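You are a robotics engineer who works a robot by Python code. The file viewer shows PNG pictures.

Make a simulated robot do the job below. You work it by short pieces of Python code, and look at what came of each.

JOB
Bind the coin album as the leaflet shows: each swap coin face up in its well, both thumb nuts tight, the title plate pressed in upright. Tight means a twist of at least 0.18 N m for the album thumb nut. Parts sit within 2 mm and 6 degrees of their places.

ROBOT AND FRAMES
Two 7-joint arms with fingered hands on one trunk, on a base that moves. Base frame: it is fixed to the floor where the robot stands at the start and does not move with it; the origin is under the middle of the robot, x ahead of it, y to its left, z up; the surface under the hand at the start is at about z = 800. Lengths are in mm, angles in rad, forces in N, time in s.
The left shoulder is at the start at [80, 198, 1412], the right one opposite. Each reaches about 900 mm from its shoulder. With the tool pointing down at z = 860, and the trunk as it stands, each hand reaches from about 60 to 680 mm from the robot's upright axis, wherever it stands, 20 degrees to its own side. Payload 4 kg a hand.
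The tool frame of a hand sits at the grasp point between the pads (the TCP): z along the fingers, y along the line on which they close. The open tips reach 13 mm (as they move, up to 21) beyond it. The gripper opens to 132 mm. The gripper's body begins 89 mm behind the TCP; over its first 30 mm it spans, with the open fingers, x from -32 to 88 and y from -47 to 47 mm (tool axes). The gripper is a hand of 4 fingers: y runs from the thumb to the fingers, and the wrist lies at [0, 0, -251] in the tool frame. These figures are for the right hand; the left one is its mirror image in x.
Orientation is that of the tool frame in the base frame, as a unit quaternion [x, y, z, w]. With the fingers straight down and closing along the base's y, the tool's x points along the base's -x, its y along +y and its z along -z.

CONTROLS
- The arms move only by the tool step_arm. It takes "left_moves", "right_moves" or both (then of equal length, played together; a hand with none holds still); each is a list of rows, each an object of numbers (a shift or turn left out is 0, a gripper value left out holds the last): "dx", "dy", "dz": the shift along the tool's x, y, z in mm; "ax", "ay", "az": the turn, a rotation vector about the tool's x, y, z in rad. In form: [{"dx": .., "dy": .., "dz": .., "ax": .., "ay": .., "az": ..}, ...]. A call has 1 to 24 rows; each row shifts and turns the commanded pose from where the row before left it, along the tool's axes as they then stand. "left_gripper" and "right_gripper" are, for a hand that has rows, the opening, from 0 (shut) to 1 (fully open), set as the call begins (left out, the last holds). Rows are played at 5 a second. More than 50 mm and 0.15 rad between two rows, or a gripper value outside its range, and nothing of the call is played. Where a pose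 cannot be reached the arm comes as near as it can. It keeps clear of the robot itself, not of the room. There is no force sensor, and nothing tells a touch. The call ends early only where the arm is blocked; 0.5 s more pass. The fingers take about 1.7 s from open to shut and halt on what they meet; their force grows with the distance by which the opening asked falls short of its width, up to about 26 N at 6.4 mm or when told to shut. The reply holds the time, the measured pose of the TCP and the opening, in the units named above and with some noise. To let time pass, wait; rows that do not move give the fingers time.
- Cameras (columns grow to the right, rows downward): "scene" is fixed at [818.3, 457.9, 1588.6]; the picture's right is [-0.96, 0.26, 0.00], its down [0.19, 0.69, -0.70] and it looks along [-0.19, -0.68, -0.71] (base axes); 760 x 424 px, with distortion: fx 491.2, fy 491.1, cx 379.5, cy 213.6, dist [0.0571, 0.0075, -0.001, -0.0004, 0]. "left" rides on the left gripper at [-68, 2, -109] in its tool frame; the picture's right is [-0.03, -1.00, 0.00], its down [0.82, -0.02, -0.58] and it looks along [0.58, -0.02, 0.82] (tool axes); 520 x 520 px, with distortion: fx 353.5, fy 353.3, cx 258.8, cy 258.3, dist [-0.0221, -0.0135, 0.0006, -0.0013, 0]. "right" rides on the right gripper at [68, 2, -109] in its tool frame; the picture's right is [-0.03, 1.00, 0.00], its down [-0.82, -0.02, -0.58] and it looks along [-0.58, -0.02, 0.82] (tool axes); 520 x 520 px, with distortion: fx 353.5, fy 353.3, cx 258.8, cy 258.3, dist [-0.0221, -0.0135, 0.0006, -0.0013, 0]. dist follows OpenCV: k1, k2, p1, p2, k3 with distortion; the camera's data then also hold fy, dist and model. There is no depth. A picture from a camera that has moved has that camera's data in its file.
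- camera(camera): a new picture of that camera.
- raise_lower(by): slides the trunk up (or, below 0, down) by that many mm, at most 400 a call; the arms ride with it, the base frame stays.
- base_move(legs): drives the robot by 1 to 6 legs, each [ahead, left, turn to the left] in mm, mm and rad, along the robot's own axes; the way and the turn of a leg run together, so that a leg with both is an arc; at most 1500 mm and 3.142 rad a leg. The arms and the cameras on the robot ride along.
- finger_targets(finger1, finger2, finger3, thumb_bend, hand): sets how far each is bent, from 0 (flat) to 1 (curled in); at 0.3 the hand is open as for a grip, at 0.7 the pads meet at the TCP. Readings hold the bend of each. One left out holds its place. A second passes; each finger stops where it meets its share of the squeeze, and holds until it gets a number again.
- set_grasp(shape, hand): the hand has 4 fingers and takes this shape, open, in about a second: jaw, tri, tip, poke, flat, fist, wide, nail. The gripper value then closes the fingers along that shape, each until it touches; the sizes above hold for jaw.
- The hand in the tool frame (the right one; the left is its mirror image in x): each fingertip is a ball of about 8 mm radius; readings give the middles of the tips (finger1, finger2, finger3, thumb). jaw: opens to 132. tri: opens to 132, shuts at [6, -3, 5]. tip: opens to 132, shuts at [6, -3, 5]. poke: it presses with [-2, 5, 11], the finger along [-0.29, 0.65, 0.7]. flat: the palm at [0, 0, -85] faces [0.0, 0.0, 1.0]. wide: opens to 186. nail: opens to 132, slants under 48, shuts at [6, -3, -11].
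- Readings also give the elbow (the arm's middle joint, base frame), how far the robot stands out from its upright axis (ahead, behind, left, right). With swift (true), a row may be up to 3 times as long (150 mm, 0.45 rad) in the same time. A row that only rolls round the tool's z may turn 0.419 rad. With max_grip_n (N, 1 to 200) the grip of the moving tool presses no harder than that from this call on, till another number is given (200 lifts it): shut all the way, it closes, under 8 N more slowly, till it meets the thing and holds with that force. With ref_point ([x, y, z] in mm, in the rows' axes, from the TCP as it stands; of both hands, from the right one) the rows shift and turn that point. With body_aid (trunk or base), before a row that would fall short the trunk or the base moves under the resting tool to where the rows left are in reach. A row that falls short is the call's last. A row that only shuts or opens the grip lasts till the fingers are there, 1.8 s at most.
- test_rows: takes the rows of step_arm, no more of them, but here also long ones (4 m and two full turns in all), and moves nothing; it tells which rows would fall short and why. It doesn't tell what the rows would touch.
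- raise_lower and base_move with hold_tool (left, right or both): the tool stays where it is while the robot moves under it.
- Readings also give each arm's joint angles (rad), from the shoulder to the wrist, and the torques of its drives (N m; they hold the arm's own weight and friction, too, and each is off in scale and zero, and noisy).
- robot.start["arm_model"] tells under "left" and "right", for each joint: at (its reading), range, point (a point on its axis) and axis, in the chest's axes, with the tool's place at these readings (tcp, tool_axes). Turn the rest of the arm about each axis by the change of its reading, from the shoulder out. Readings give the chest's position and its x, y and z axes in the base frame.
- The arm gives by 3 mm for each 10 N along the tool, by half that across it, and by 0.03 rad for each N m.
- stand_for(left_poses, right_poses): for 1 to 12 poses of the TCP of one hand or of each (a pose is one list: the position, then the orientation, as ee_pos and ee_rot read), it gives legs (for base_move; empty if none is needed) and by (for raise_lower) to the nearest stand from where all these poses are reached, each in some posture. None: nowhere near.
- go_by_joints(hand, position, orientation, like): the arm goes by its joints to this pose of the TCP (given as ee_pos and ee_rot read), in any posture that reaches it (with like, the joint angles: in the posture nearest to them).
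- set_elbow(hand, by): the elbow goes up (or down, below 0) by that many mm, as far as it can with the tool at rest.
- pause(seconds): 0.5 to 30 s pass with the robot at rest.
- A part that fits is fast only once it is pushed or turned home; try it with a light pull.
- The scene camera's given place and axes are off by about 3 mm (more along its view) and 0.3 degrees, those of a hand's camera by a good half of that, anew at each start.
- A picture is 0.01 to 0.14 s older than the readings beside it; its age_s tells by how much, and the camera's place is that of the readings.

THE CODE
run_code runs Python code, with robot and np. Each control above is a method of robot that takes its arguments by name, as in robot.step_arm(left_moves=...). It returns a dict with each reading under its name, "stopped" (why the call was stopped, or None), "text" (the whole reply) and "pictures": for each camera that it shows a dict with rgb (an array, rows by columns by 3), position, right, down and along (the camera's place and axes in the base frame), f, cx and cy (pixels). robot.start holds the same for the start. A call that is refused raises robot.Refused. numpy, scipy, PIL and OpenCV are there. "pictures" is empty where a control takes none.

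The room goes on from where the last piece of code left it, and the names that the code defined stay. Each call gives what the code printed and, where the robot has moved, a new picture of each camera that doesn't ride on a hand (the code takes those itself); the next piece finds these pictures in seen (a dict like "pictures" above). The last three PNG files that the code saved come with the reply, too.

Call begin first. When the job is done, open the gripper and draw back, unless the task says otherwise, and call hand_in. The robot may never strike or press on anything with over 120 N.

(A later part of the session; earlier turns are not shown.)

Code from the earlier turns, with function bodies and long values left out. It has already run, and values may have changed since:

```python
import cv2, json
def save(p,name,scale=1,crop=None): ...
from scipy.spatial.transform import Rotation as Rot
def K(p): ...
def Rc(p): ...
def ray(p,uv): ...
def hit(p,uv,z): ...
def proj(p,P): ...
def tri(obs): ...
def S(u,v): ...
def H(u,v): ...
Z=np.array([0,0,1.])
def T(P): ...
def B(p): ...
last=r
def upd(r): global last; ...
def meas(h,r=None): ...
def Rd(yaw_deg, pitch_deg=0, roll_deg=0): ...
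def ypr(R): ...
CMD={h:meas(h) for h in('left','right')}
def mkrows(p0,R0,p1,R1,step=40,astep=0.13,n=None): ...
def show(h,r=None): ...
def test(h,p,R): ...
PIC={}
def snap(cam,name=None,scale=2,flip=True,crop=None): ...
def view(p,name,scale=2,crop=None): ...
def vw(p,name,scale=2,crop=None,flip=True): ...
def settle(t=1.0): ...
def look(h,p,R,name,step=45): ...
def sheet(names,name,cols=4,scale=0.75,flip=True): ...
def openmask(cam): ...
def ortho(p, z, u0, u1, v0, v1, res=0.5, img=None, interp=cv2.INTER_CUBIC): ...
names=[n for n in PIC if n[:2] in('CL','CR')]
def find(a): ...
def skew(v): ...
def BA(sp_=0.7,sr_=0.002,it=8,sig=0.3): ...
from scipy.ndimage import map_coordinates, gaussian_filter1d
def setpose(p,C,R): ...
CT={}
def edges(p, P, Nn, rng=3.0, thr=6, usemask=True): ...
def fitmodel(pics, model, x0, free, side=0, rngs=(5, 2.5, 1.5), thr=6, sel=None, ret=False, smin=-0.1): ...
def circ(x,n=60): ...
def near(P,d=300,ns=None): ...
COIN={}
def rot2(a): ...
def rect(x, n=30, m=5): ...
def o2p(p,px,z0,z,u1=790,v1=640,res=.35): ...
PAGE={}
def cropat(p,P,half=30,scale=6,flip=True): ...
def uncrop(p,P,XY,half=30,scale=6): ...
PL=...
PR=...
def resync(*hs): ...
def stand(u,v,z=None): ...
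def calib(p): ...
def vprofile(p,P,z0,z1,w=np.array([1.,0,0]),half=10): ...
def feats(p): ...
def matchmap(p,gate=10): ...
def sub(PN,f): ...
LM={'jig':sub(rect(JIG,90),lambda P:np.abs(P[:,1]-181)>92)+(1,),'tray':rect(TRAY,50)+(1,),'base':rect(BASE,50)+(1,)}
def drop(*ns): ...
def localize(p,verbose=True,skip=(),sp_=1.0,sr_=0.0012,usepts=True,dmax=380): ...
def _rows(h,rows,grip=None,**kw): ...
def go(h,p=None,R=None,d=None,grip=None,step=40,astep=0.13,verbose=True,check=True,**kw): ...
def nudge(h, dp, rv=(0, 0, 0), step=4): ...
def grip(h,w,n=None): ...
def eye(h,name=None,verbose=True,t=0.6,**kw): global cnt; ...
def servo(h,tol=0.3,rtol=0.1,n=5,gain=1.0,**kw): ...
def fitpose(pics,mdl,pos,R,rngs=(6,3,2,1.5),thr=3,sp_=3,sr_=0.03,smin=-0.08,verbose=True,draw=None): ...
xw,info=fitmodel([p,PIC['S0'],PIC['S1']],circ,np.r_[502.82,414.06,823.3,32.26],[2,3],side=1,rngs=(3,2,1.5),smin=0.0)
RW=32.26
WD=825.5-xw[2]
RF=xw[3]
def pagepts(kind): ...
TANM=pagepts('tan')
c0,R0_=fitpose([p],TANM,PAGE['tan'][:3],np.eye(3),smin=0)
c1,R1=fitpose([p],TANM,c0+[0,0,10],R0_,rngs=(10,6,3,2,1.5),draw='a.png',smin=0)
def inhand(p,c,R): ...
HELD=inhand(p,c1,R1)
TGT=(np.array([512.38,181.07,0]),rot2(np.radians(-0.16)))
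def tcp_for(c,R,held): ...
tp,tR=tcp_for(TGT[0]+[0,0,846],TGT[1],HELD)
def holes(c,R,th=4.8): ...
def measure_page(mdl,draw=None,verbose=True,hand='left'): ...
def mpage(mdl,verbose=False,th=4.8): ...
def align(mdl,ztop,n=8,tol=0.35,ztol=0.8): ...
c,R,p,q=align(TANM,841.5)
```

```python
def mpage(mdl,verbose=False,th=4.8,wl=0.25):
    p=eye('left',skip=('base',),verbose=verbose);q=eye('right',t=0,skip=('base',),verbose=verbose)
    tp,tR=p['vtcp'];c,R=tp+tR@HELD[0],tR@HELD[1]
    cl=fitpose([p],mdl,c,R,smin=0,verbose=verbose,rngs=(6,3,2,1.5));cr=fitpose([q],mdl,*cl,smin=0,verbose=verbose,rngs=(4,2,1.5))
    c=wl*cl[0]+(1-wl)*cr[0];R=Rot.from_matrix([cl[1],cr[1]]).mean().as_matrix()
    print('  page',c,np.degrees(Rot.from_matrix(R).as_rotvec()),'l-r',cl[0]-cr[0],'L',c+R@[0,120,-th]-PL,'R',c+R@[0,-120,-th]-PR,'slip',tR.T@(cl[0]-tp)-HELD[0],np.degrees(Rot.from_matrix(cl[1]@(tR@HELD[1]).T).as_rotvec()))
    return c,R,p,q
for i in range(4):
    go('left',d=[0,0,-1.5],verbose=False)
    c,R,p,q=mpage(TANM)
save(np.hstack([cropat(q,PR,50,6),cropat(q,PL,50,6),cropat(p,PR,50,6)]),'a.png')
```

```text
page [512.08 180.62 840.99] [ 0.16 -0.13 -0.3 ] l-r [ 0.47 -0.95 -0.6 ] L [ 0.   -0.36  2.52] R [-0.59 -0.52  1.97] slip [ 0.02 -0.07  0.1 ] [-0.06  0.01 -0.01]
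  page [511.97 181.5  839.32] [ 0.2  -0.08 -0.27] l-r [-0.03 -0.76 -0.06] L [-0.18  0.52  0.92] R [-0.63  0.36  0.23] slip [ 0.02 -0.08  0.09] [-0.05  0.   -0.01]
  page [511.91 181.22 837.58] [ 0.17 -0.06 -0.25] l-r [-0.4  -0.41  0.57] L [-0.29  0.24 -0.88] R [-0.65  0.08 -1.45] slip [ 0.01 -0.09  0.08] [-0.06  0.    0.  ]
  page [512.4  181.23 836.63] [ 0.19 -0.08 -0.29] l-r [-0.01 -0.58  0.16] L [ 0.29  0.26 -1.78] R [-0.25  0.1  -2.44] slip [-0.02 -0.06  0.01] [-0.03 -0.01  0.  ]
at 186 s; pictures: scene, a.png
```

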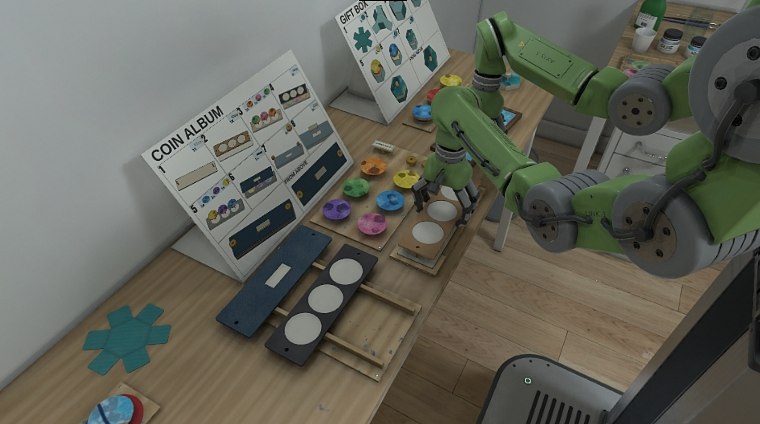

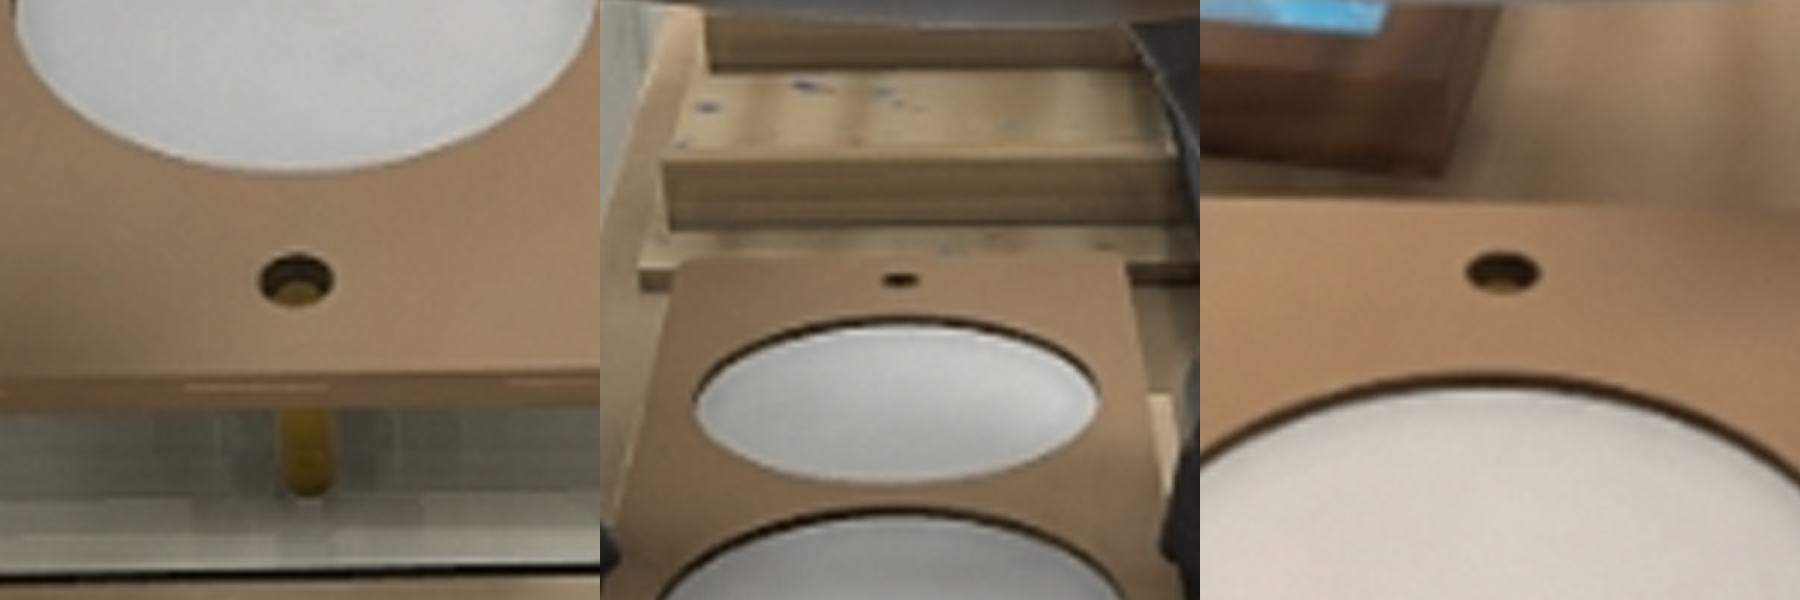

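```python
def slip(mdl):
    p=calib(snap('left','tmp',0));tR=Rc(p)@CT['left'][1].T;tp=p['position']-tR@CT['left'][0]
    cl=fitpose([p],mdl,tp+tR@HELD[0],tR@HELD[1],smin=0,verbose=False,rngs=(6,3,2,1.5))
    return tR.T@(cl[0]-tp)-HELD[0],np.degrees(Rot.from_matrix(cl[1]@(tR@HELD[1]).T).as_rotvec())
def slide_down(mdl,c,ztop):
    while c[2]>ztop+0.7:
        go('left',d=[0,0,-min(4,c[2]-ztop)],step=2,verbose=False)
        c,R,p,q=mpage(mdl)
        tp,tR=p['vtcp'];s,sr=slip(mdl)
        if np.abs(s).max()>1.0 or np.abs(sr).max()>1.2: print('slip!');break
    return c,R,p,q
c,R,p,q=slide_down(TANM,c,815.2)
vw(q,'a.png')
```

```text
page [512.26 180.71 832.59] [ 0.2  -0.09 -0.3 ] l-r [ 0.05 -0.52  0.03] L [ 0.16 -0.26 -5.8 ] R [-0.4  -0.42 -6.52] slip [-0.02 -0.08 -0.  ] [-0.01 -0.02 -0.01]
  page [512.23 180.39 828.2 ] [ 0.21 -0.04 -0.29] l-r [ 0.07 -0.67 -0.06] L [  0.12  -0.58 -10.17] R [ -0.42  -0.74 -10.92] slip [ 0.   -0.08  0.08] [-0.01  0.04  0.01]
  page [512.83 180.44 825.93] [-0.   -0.24 -0.32] l-r [ 0.06 -0.52  0.12] L [  0.8   -0.55 -12.89] R [  0.14  -0.71 -12.74] slip [-0.01  0.09 -0.44] [-0.18 -0.06 -0.02]
  page [513.02 180.39 825.95] [-0.   -0.32 -0.33] l-r [ 0.19 -0.65 -0.13] L [  1.02  -0.6  -12.86] R [  0.3   -0.76 -12.73] slip [-0.16  0.37 -1.33] [-0.1  -0.05 -0.02]
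slip!
at 191 s; pictures: scene, a.png
```

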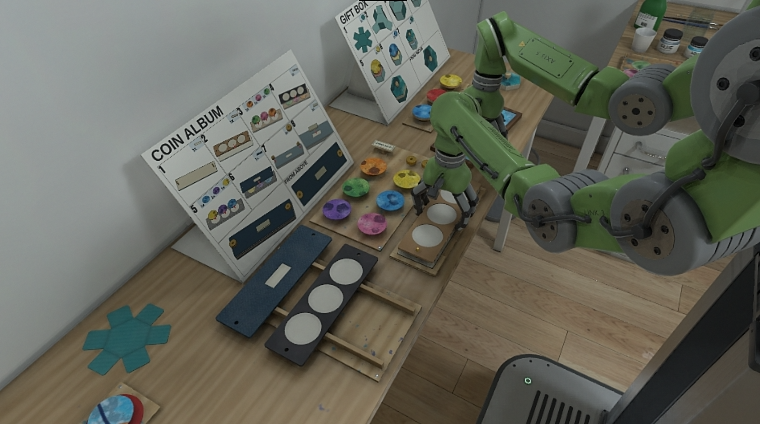

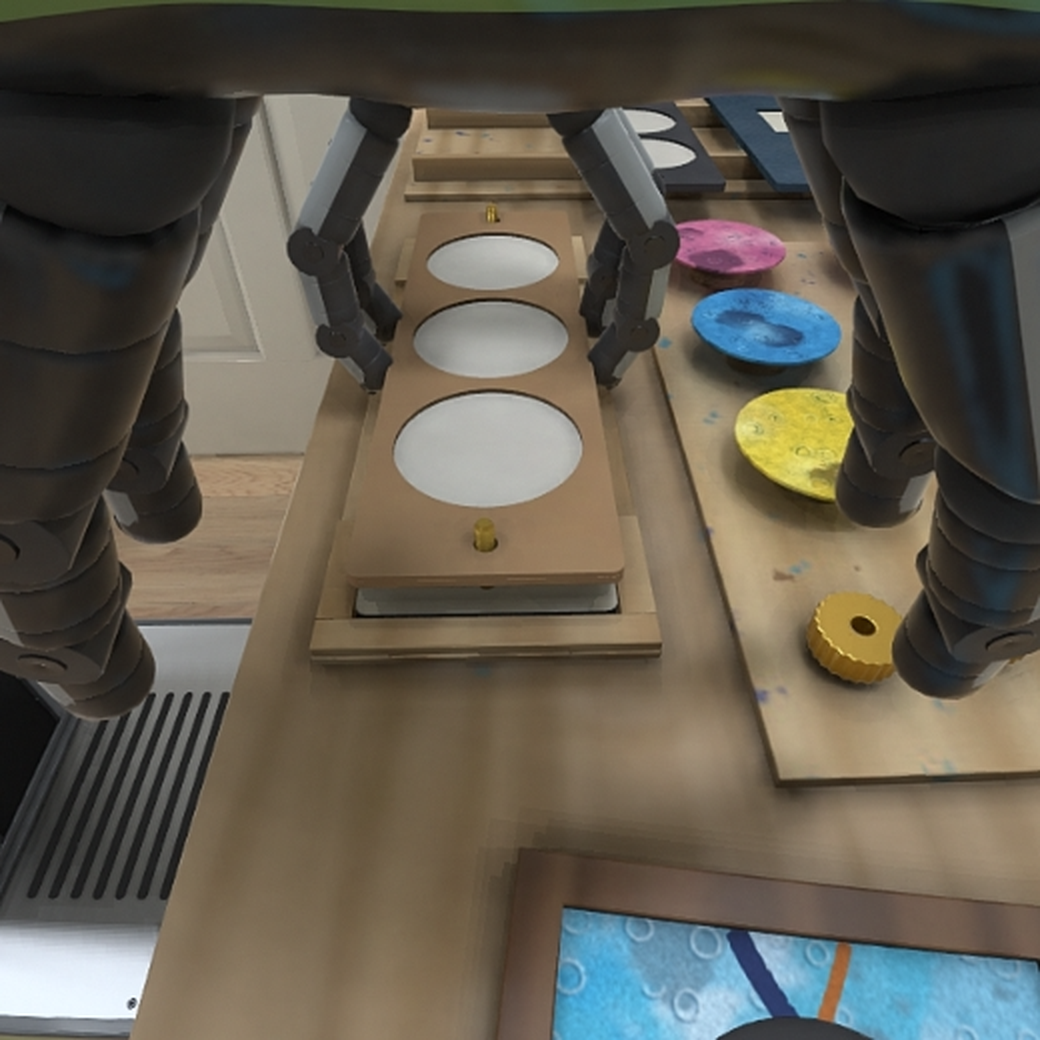

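```python
go('left',d=[0,0,7],step=2,verbose=False)
c,R,p,q=mpage(TANM)
def vprof2(p,P,z0,z1,half=8,res=0.05):
    d=np.array(P,float)-p['position'];w=np.array([d[1],-d[0],0]);w/=np.linalg.norm(w)
    zs=np.arange(z1,z0,-res);ws=np.arange(-half,half,res)
    Q=np.array(P,float)[None,None]*[1,1,0]+zs[:,None,None]*Z+ws[None,:,None]*w
    uv=proj(p,Q.reshape(-1,3)).reshape(len(zs),len(ws),2).astype(np.float32)
    a=cv2.remap(p['rgb'],uv[...,0],uv[...,1],cv2.INTER_CUBIC)
    for z in range(int(z0)+1,int(z1)+1):
        r=int((z1-z)/res);cv2.line(a,(0,r),(12,r),(255,0,0),1)
        if z%2==0: cv2.putText(a,str(z),(14,r+4),0,0.4,(255,0,0),1)
    for x in(-3,0,3): cv2.line(a,(int((x+half)/res),0),(int((x+half)/res),25),(255,0,0),1)
    return a
save(np.hstack([vprof2(PIC['S0'],PL,803,840),vprof2(PIC['S1'],PL,803,840),vprof2(PIC['CR12'],PR,803,840),vprof2(PIC['CL8'],PR,803,840),vprof2(q,PR,803,840)]),'a.png')
```

```text
page [511.93 181.48 827.25] [ 0.13 -0.1  -0.34] l-r [ 0.17 -0.66  0.03] L [ -0.08   0.5  -11.29] R [ -0.81   0.35 -11.71] slip [ 0.    0.32 -0.15] [-0.12 -0.07 -0.05]
at 192 s; pictures: scene, a.png
```

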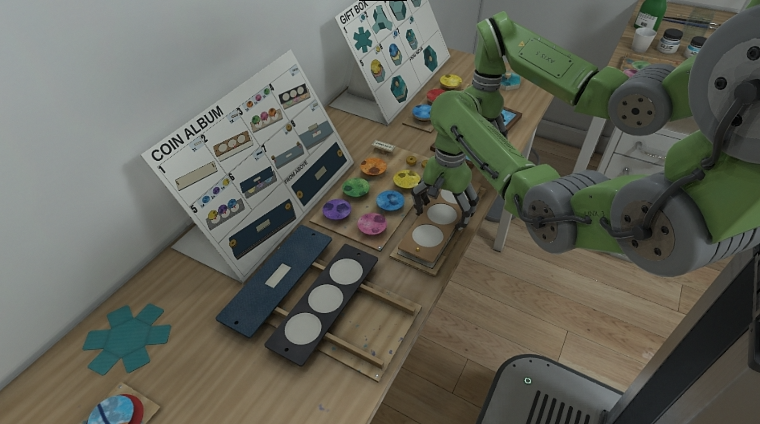

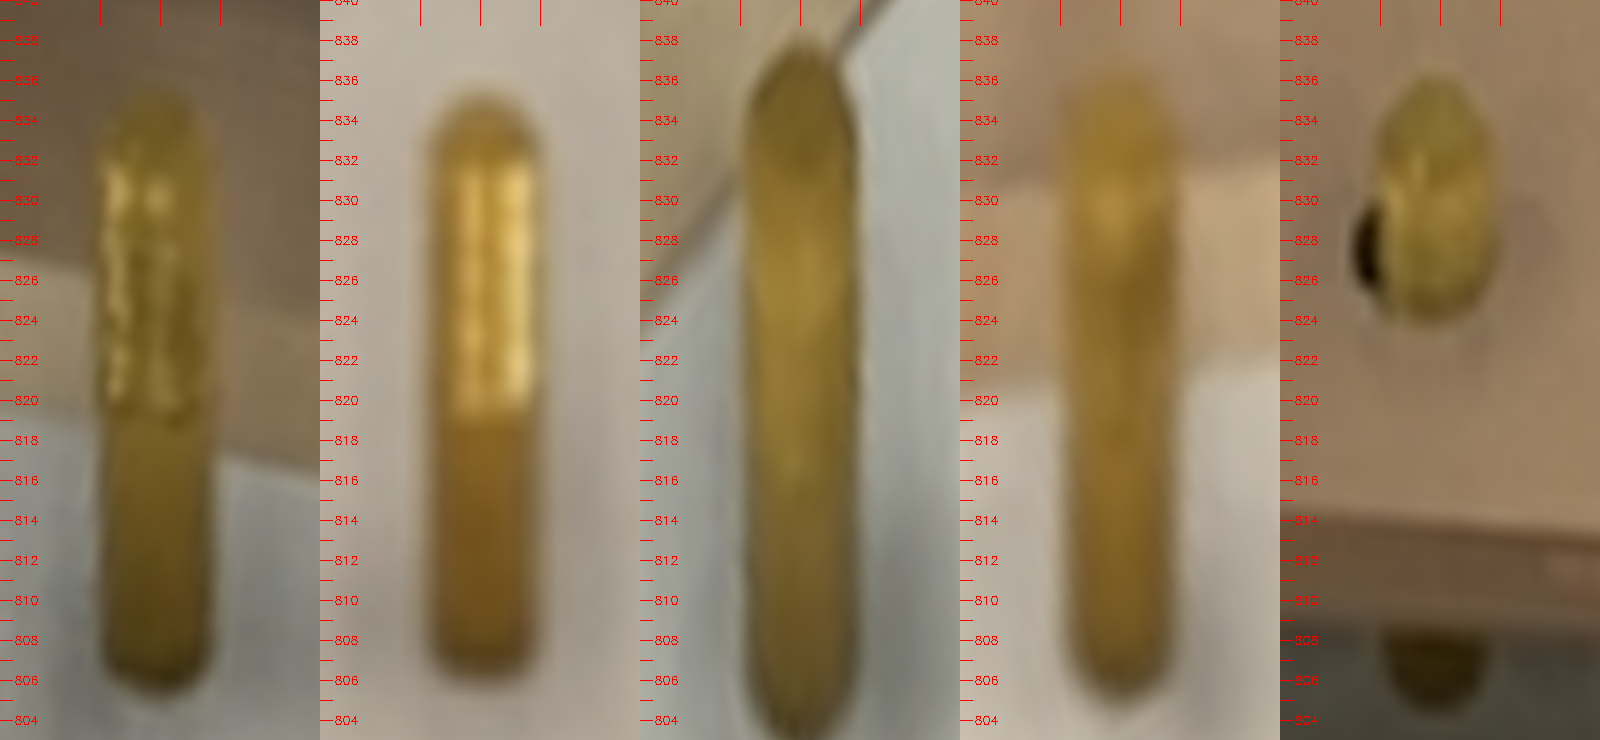

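```python
def center(mdl,c,R,n=5,tol=0.25):
    for i in range(n):
        e=TGT[0]-c;e[2]=0
        if np.linalg.norm(e)<tol: break
        nudge('left',0.7*e);c,R,p,q=mpage(mdl)
    return c,R
c,R=center(TANM,c,R)
for i in range(3):
    go('left',d=[0,0,-1.2],verbose=False)
    c,R,p,q=mpage(TANM)
```

```text
page [511.86 181.41 827.18] [ 0.13 -0.13 -0.34] l-r [ 0.17 -0.6   0.05] L [ -0.14   0.43 -11.37] R [ -0.89   0.27 -11.77] slip [ 0.01  0.32 -0.14] [-0.12 -0.09 -0.05]
  page [512.79 180.55 827.34] [ 0.12 -0.13 -0.34] l-r [ 0.16 -0.47  0.04] L [  0.78  -0.43 -11.22] R [  0.05  -0.59 -11.59] slip [ 0.01  0.31 -0.12] [-0.13 -0.06 -0.05]
  page [512.82 180.64 827.33] [ 0.12 -0.14 -0.34] l-r [ 0.1  -0.52  0.15] L [  0.83  -0.34 -11.23] R [  0.07  -0.5  -11.61] slip [ 0.01  0.31 -0.13] [-0.14 -0.07 -0.04]
  page [512.79 181.59 826.4 ] [ 0.12 -0.12 -0.35] l-r [ 0.13 -0.62  0.03] L [  0.82   0.61 -12.17] R [  0.02   0.46 -12.52] slip [ 0.01  0.31 -0.12] [-0.13 -0.06 -0.05]
  page [512.3  181.2  826.51] [ 0.14 -0.12 -0.34] l-r [ 0.08 -0.64  0.14] L [  0.3    0.22 -12.01] R [ -0.45   0.06 -12.46] slip [-0.    0.3  -0.15] [-0.13 -0.03 -0.05]
  page [511.9  180.83 825.63] [ 0.12 -0.13 -0.33] l-r [ 0.04 -0.66  0.14] L [ -0.13  -0.15 -12.93] R [ -0.82  -0.31 -13.31] slip [ 0.01  0.31 -0.14] [-0.13 -0.06 -0.04]
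  page [512.06 181.45 824.28] [ 0.09 -0.15 -0.37] l-r [ 0.15 -0.71 -0.18] L [  0.12   0.47 -14.35] R [ -0.74   0.31 -14.58] slip [ 0.02  0.32 -0.13] [-0.12 -0.08 -0.06]
  page [511.66 181.2  823.4 ] [ 0.01 -0.16 -0.25] l-r [ 0.06 -0.58  0.19] L [ -0.53   0.21 -15.39] R [ -0.89   0.05 -15.3 ] slip [ 0.01  0.3  -0.16] [-0.2  -0.06  0.01]
at 201 s; pictures: scene
```

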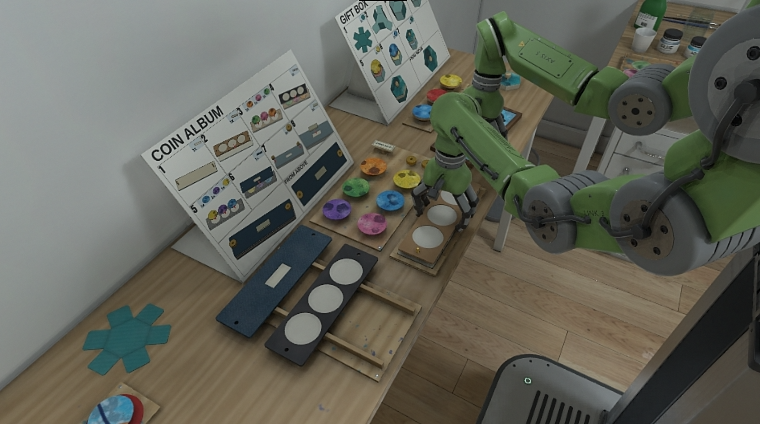

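```python
nudge('left',[0.4,0,0])
c,R,p,q=slide_down(TANM,c,815.0)
if c[2]<816.5:
    grip('left',95)
    go('left',d=[0,0,60],step=10)
    p=eye('left',skip=('base',));q=eye('right',t=0,skip=('base',))
    c,R=fitpose([p,q],TANM,TGT[0]+[0,0,812.8],TGT[1],smin=0)
    holes(c,R)
vw(q,'a.png')
```

```text
page [512.16 180.67 819.31] [ 0.11 -0.12 -0.34] l-r [ 0.06 -0.79 -0.05] L [  0.16  -0.31 -19.27] R [ -0.58  -0.47 -19.59] slip [ 0.01  0.32 -0.13] [-0.11 -0.05 -0.06]
  page [511.99 180.67 814.82] [ 0.13 -0.1  -0.35] l-r [ 0.15 -0.21  0.04] L [  0.    -0.31 -23.73] R [ -0.78  -0.47 -24.12] slip [-0.03  0.31 -0.13] [-0.1  -0.07 -0.07]
left width 94.8 [[-17.0, 56.2, 6.0], [18.9, 56.4, 4.6], [19.0, -56.3, 5.4], [-18.7, -54.7, 5.2]]
left pos [511.13 180.14 879.  ] ypr [-89.84  -0.62   0.01] err [-0.46 -0.12 -3.64] [ 0.14 -0.03 -0.16] w 94.8 stopped None
loc left shift [ 0.43  0.46 -0.45] [ 0.02 -0.03  0.02] sig [0.25 0.16 0.19] edges 49/59 pts 27/32 vtcp [511.51 179.96 878.67] [-89.84  -0.7    0.06]
loc right shift [ 0.12 -0.1  -0.39] [-0.05  0.03  0.04] sig [0.2  0.13 0.16] edges 66/69 pts 133/142 vtcp [521.96   3.75 881.  ] [-90.02  -9.96   0.24]
pose [512.03 180.26 812.64] rot [-0.03 -0.11 -0.35] sig [0.03 0.03 0.04] [0.03 0.12 0.02] inl 570/597
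   hole-post L [  0.05  -0.73 -26.24]  R [ -0.74  -0.89 -25.98]
at 208 s; pictures: scene, a.png
```

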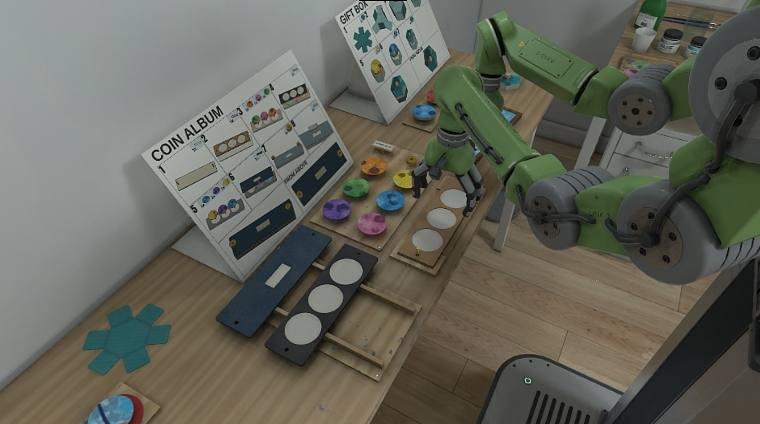

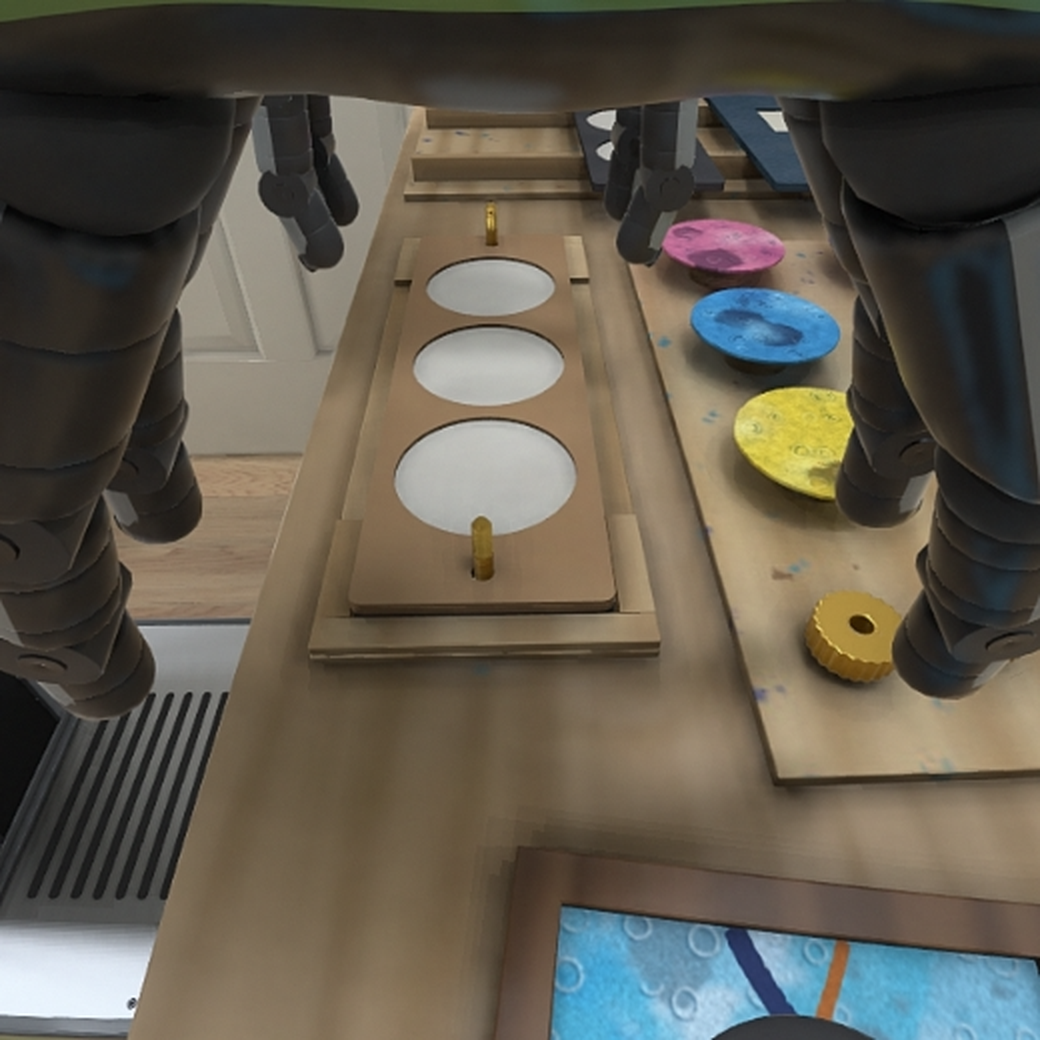

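```python
TANP=(c.copy(),R.copy())
LM.pop('base')
def upim(n,s=2.5): return cv2.resize(PIC[n]['rgb'][::-1,::-1],None,fx=s,fy=s,interpolation=cv2.INTER_CUBIC)
A=upim('leaf2',10)[1000:2000,1560:2840];Bm=upim('leaf1',10)[2060:3060,1560:2840]
save(np.vstack([A,Bm]),'a.png',0.9)
TEX={}
for n in COIN:
    x=COIN[n];ims=[];ws=[]
    for k in names:
        pp=PIC[k];d=np.linalg.norm(pp['position']-x[:3]);el=(pp['position'][2]-x[2])/d
        if d<300 and el>0.75:
            ext=(x[0]-32,x[0]+32,x[1]-32,x[1]+32)
            m=ortho(pp,x[2],*ext,0.4,img=pp['mask'],interp=cv2.INTER_NEAREST)[:160,:160]
            if m.min()>0: ims.append(ortho(pp,x[2],*ext,0.4)[:160,:160].astype(float))
    TEX[n]=np.median(ims,0);print(n,len(ims))
save(np.hstack([TEX[n] for n in('green','pink','orange','yellow','purple','blue')]).astype(np.uint8),'b.png',1.5)
```

```text
yellow 12
orange 4
green 3
blue 9
purple 1
pink 9
at 208 s; pictures: a.png, b.png
```

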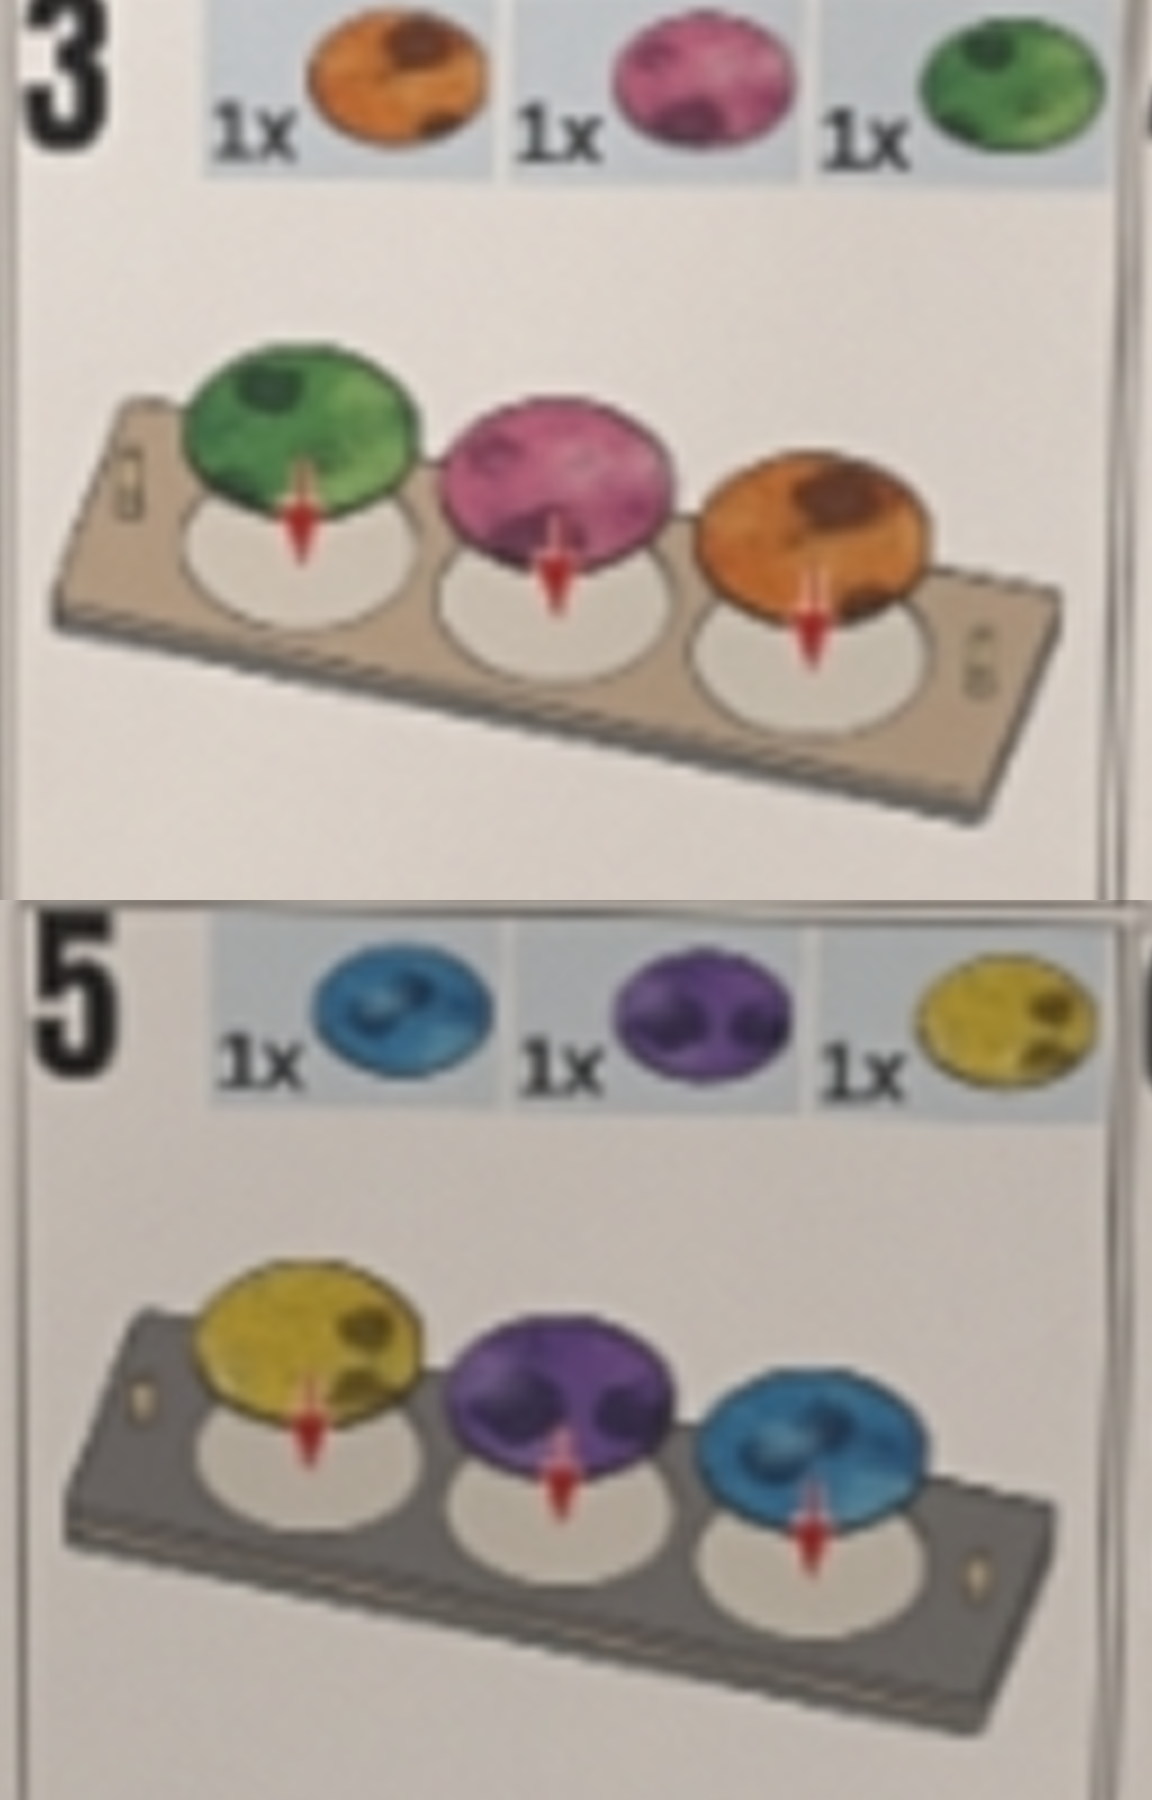

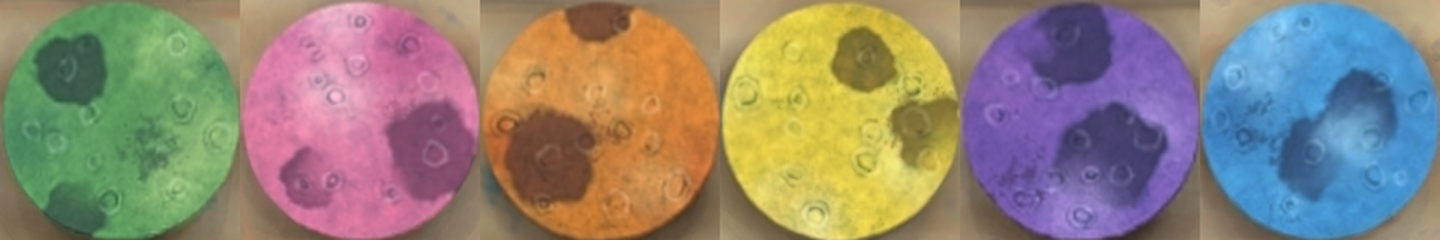

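```python
from scipy.optimize import minimize
from scipy.ndimage import gaussian_filter
IM=np.vstack([A,Bm]).astype(float).mean(2)
cen={'green':(302,432),'pink':(557,484),'orange':(814,539),'yellow':(309,1342),'purple':(561,1395),'blue':(813,1450)}
icon={'orange':(399,79),'pink':(705,81),'green':(1013,85),'blue':(403,1010),'purple':(703,1015),'yellow':(1007,1021)}
g=np.arange(-27,27.1,1.0);X,Y=np.meshgrid(g,g);kk=X**2+Y**2<27**2;X=X[kk];Y=Y[kk]   # X right, Y ahead
DTH={}
for n in cen:
    ex=np.array([256,53.5])/72 if cen[n][1]<900 else np.array([252,54])/72
    ey=np.array([76,-212])/80.2 if cen[n][1]<900 else np.array([76,-200])/80.2
    tx=gaussian_filter(TEX[n].mean(2),4);out=[]
    for c0_,sc,arrow in((cen[n],1,True),(icon[n],0.775,False)):
        def cost(x):
            th,dx,dy=x;a=np.radians(th)
            q=(np.array(c0_)+[dx,dy]+sc*(X[:,None]*ex+Y[:,None]*ey))/0.9
            ok=~((np.abs(q[:,0]*.9-c0_[0])<22)&(q[:,1]*.9-c0_[1]>15)) if arrow else np.ones(len(X),bool)
            v=map_coordinates(IM,[q[:,1],q[:,0]],order=1)
            xs=np.cos(a)*X+np.sin(a)*Y;ys=-np.sin(a)*X+np.cos(a)*Y
            t=map_coordinates(tx,[80-ys/.4,80+xs/.4],order=1)
            return -np.corrcoef(v[ok],t[ok])[0,1]+1e-4*(dx*dx+dy*dy)
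        th0=min(range(-180,180,3),key=lambda t:cost((t,0,0)))
        s=minimize(cost,[th0,0,0],method='Nelder-Mead',options=dict(initial_simplex=np.array([[th0,0,0],[th0+2,0,0],[th0,2,0],[th0,0,2]])))
        out.append(s.x[0]);print(n,s.x,round(s.fun,3))
    DTH[n]=float(np.mean(out))
print(DTH)
```

```text
green [-0.05 -0.2   1.3 ] -0.988
green [-0.39  0.12  0.35] -0.988
pink [-66.89  -0.78   2.11] -0.984
pink [-66.68  -0.89   0.41] -0.982
orange [-135.91    0.03    0.89] -0.977
orange [-135.61    0.03   -2.45] -0.975
yellow [-30.67   0.53   3.56] -0.986
yellow [-30.67   0.01   0.45] -0.985
purple [-97.26   0.23   3.47] -0.985
purple [-96.97   1.19   0.21] -0.977
blue [-163.92   -0.2     1.95] -0.986
blue [-162.92   -0.02   -0.25] -0.976
{'green': -0.21926814157753904, 'pink': -66.78414125345232, 'orange': -135.76103454201964, 'yellow': -30.67352551872673, 'purple': -97.1159223400008, 'blue': -163.41874535543937}
at 208 s; pictures: none, as the robot has not moved
```

```python
def setwells(pose,tag):
    c,R=pose
    LM['pg']=rect(np.r_[c,np.degrees(Rot.from_matrix(R).as_rotvec()[2]),132.15,40.08],40)+(1,)
    W={}
    for s,k in((1,'L'),(0,'M'),(-1,'R')):
        W[k]=c+R@[0,72*s,0];W[k][2]=c[2]
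        LM['w'+k]=circ(np.r_[W[k],RW],50)+(-1,);LM['f'+k]=circ(np.r_[W[k]-[0,0,WD],RF],50)+(1,)
    return W
go('left',[540,420,920],Rd(-90,10))
go('right',[560,60,920],Rd(270,0))
stand(100,300,1370)
for n,y in(('green',270),('pink',270),('orange',250),('purple',270)):
    print(n,test('right',np.r_[COIN[n][:2],827],Rd(y)).split('\n')[0][:300])
for P,y in(([512,253,825],270),([512,181,825],203),([512,109,825],114)):
    print(P,test('right',P,Rd(y)).split('\n')[0][:300])
```

```text
left pos [538.66 421.53 915.9 ] ypr [-90.05   9.96   0.27] err [-1.34  1.53 -4.1 ] [ 0.04 -0.26  0.  ] w 94.8 stopped None
right pos [562.87  60.79 921.5 ] ypr [-90.2   -0.11   0.04] err [2.87 0.79 1.5 ] [ 0.11 -0.04 -0.2 ] w 131.7 stopped None
None
None
stand [ 99.76 299.18   0.  ] 1371.2
left pos [566.62 459.09 883.8 ] ypr [-89.94   9.96   0.26] err [0. 0. 0.] [0. 0. 0.] w 94.8 stopped None
right pos [591.04  98.98 887.8 ] ypr [-90.1   -0.06   0.15] err [0. 0. 0.] [0. 0. 0.] w 131.7 stopped None
green every row is in reach
pink every row is in reach
orange every row is in reach
purple every row is in reach
[512, 253, 825] every row is in reach
[512, 181, 825] every row is in reach
[512, 109, 825] every row is in reach
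at 215 s; pictures: scene
```

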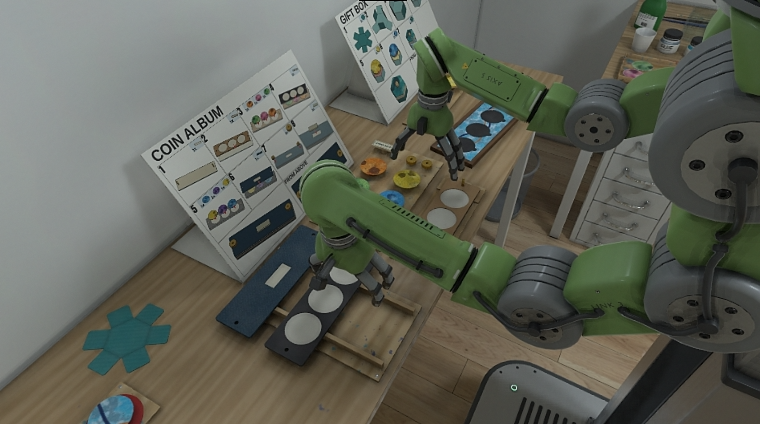

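```python
grip('left',132)
go('right',[520,181,920],Rd(180,15))
p1=eye('right')
go('right',[540,200,900],Rd(270,0))
p2=eye('right'); p3=eye('left',t=0)
for pp in(p1,p2,p3): fitpose([pp],TANM,*TANP,smin=0)
TANP=fitpose([p1,p2,p3],TANM,*TANP,smin=0);holes(*TANP)
WL=setwells(TANP,'tan');print(WL)
def servo(h,tol=0.45,n=5,rot=False,verbose=True,**kw):
    for i in range(n+1):
        p=eye(h,verbose=False,**kw);tp,tR=p['vtcp']
        e=CMD[h][0]-tp;rv=Rot.from_matrix(CMD[h][1]@tR.T).as_rotvec()
        done=np.abs(e).max()<tol and np.degrees(np.abs(rv).max())<0.55
        if verbose and (done or i==n): print(' servo',i,'at',tp,'err',-e,np.degrees(-rv))
        if done or i==n: return p
        nudge(h,np.where(np.abs(e)>1.2,0.85,0.55)*e,np.where(np.abs(rv)>np.radians(0.4),0.5*rv,0))
def over_coin(n,yaw,h='right'):
    x=COIN[n]
    go(h,[x[0],x[1],880],Rd(yaw),grip=68/131.6)
    go(h,[x[0],x[1],843],step=12,verbose=False);servo(h,tol=0.8)
    go(h,[x[0],x[1],826.9],step=4,verbose=False);p=servo(h)
    print(last[h+'_gripper_width'],last[h+'_fingertips'])
    return p
p=over_coin('green',270)
vw(p,'a.png')
```

```text
left width 131.6 [[-17.7, 73.7, 6.1], [17.8, 72.9, 5.7], [17.9, -73.6, 6.1], [-17.5, -73.8, 5.9]]
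right pos [518.38 182.42 920.3 ] ypr [179.93  14.9   -0.05] err [-1.62  1.42  0.3 ] [ 0.04 -0.1  -0.08] w 131.7 stopped None
loc right shift [ 0.34 -0.51 -0.99] [-0.05  0.02  0.06] sig [0.1  0.14 0.09] edges 190/232 pts 412/425 vtcp [519.8  181.53 919.68] [179.97  14.86  -0.08]
right pos [540.8  198.94 900.3 ] ypr [-89.95  -0.06   0.15] err [ 0.8  -1.06  0.3 ] [ 0.06 -0.15  0.05] w 131.7 stopped None
loc right shift [-1.24 -0.91  0.03] [-0.13  0.05  0.08] sig [0.19 0.15 0.15] edges 123/142 pts 88/94 vtcp [539.56 199.28 899.35] [-90.07  -0.07   0.09]
loc left shift [-0.5   0.68 -0.85] [-0.07  0.    0.02] sig [0.13 0.09 0.14] edges 168/188 pts 68/74 vtcp [566.62 459.31 882.96] [-89.95  10.03   0.33]
pose [512.09 180.33 812.36] rot [ 0.02  0.39 -0.31] sig [0.03 0.05 0.09] [0.07 0.22 0.02] inl 331/347
pose [511.84 180.37 812.49] rot [ 0.01 -0.07 -0.33] sig [0.04 0.05 0.17] [0.09 0.22 0.03] inl 245/252
pose [511.67 179.68 812.33] rot [-0.09 -0.03 -0.29] sig [0.14 0.64 0.3 ] [0.06 0.14 0.06] inl 253/259
pose [511.95 180.34 812.62] rot [-0.03  0.09 -0.3 ] sig [0.02 0.03 0.04] [0.03 0.11 0.02] inl 812/857
   hole-post L [ -0.15  -0.65 -26.25]  R [ -0.73  -0.81 -26.01]
{'L': array([512.33, 252.34, 812.62]), 'M': array([511.95, 180.34, 812.62]), 'R': array([511.58, 108.34, 812.62])}
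right pos [720.56 194.04 879.9 ] ypr [-90.1   -0.06   0.15] err [-1.57  0.65 -0.1 ] [ 0.06 -0.15 -0.1 ] w 62.9 stopped None
 servo 1 at [721.87 194.12 843.38] err [-0.26  0.73  0.38] [ 0.1  -0.11 -0.13]
 servo 1 at [721.79 193.37 827.28] err [-0.34 -0.02  0.38] [ 0.14 -0.05 -0.09]
67.8 [[17.8, 41.8, 5.7], [-18.6, 40.5, 6.1], [-17.3, -41.5, 6.0], [18.7, -41.9, 6.6]]
at 233 s; pictures: scene, a.png
```

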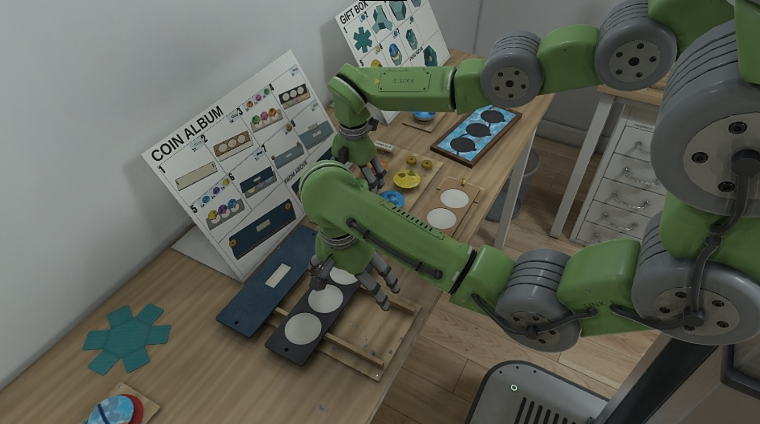

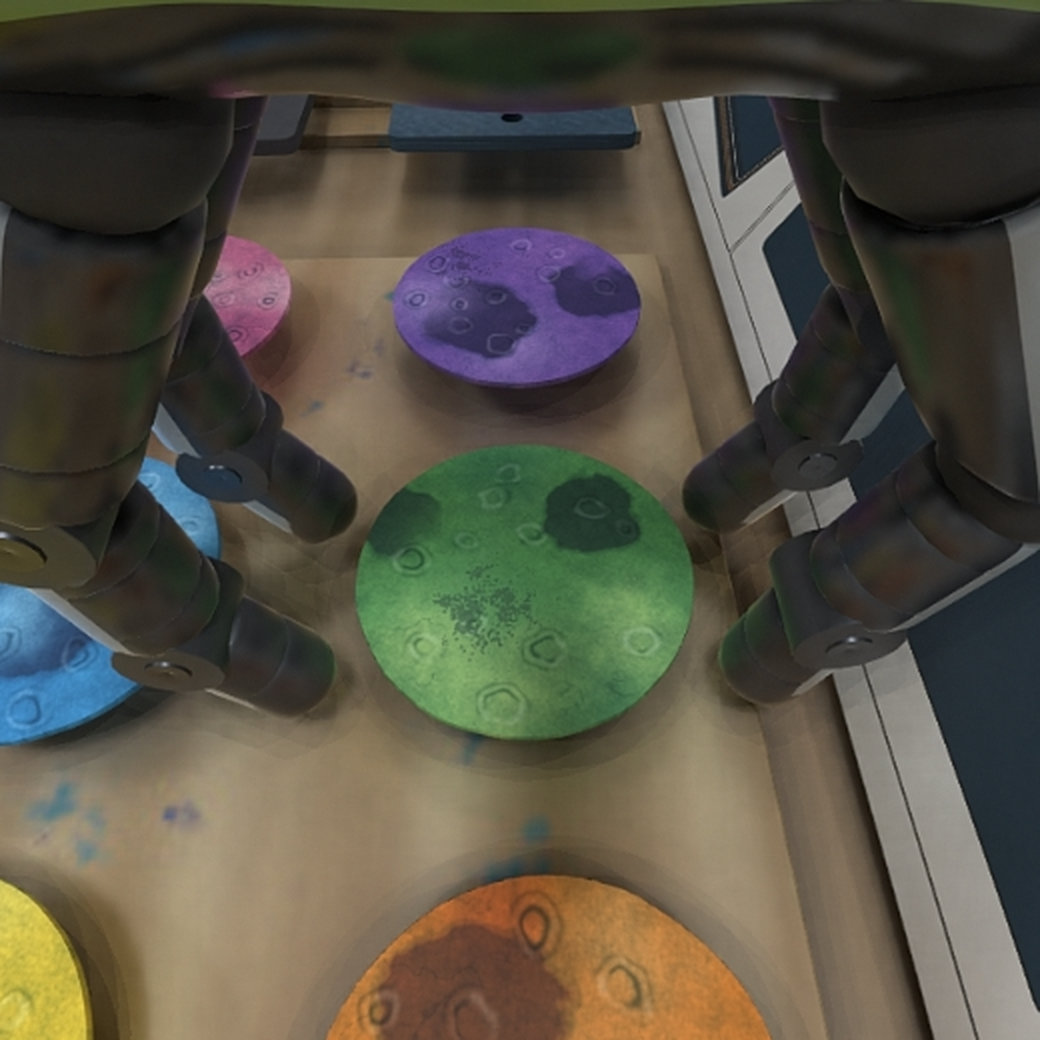

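```python
xb,info=fitmodel([p],circ,np.r_[COIN['green'][:2],821,31.55],[2],side=-1,rngs=(3,2,1.5),smin=0.1);print('bottom edge',xb,info)
xb2,info=fitmodel([p],circ,np.r_[COIN['purple'][:2],821,31.55],[2],side=-1,rngs=(3,2,1.5),smin=0.1);print('bottom edge',xb2,info)
CTH=1.5
P,N=circ(np.array([0,0,0,31.55]),120);P2,_=circ(np.array([0,0,-CTH,31.55]),120)
COINM=[np.r_[P,P2],np.r_[N,N],np.r_[np.ones(120),-np.ones(120)]]
def coin_yaw(p,n,c):
    o=gaussian_filter(ortho(p,c[2],c[0]-32,c[0]+32,c[1]-32,c[1]+32,0.4)[:160,:160].mean(2),2)
    tx=gaussian_filter(TEX[n].mean(2),2);o=o-gaussian_filter(o,25);tx=tx-gaussian_filter(tx,25)
    v=map_coordinates(o,[80-Y/.4,80+X/.4],order=1)
    def sc(th):
        a=np.radians(th);return np.corrcoef(v,map_coordinates(tx,[80-(-np.sin(a)*X+np.cos(a)*Y)/.4,80+(np.cos(a)*X+np.sin(a)*Y)/.4],order=1))[0,1]
    t0=max(range(-180,180,3),key=sc);t1=max(np.arange(t0-3,t0+3,0.25),key=sc)
    return float(t1),round(float(sc(t1)),2)
def coin_inhand(p,n,guess=(0,0,5),draw=None):
    tp,tR=p['vtcp']
    c,R=fitpose([p],COINM,tp+tR@np.array(guess,float),np.eye(3),smin=0,rngs=(8,4,2,1.5),sr_=0.05,draw=draw)
    h=tR.T@(c-tp);y=coin_yaw(p,n,c);print('in hand',h,'yaw',y,'want',DTH[n])
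    return h,c,R,y[0]
def take_coin(n,h='right',force=4):
    grip(h,0,force);drop(n)
    go(h,d=[0,0,10],step=3,verbose=False)
    p=eye(h);print(last[h+'_gripper_width'],last[h+'_fingertips'])
    return (p,)+coin_inhand(p,n,draw='a.png')
p,hc,c,R,cy=take_coin('green')
```

```text
bottom edge [722.13 193.39 821.33  31.55] (17, 0.36)
bottom edge [722.54 275.55 822.53  31.55] (23, 0.14)
right width 21.9 [[18.5, 19.3, 5.0], [-18.2, 19.3, 5.2], [-18.1, -18.9, 4.8], [19.0, -18.1, 5.3]]
loc right shift [ 0.22  0.16 -0.13] [-0.03  0.03  0.02] sig [0.12 0.08 0.1 ] edges 69/94 pts 28/32 vtcp [722.1  193.33 837.23] [-90.09  -0.1    0.06]
0.0 [[17.3, 8.1, 4.7], [-18.2, 7.4, 4.4], [-17.5, -6.9, 5.3], [18.2, -5.4, 5.3]]
pose [723.41 195.34 831.37] rot [-0.52  0.05  0.01] sig [0.09 0.19 0.4 ] [0.47 0.45 2.86] inl 22/49
in hand [-1.99 -1.3   5.86] yaw (60.5, 0.17) want -0.21926814157753904
at 237 s; pictures: scene, a.png
```

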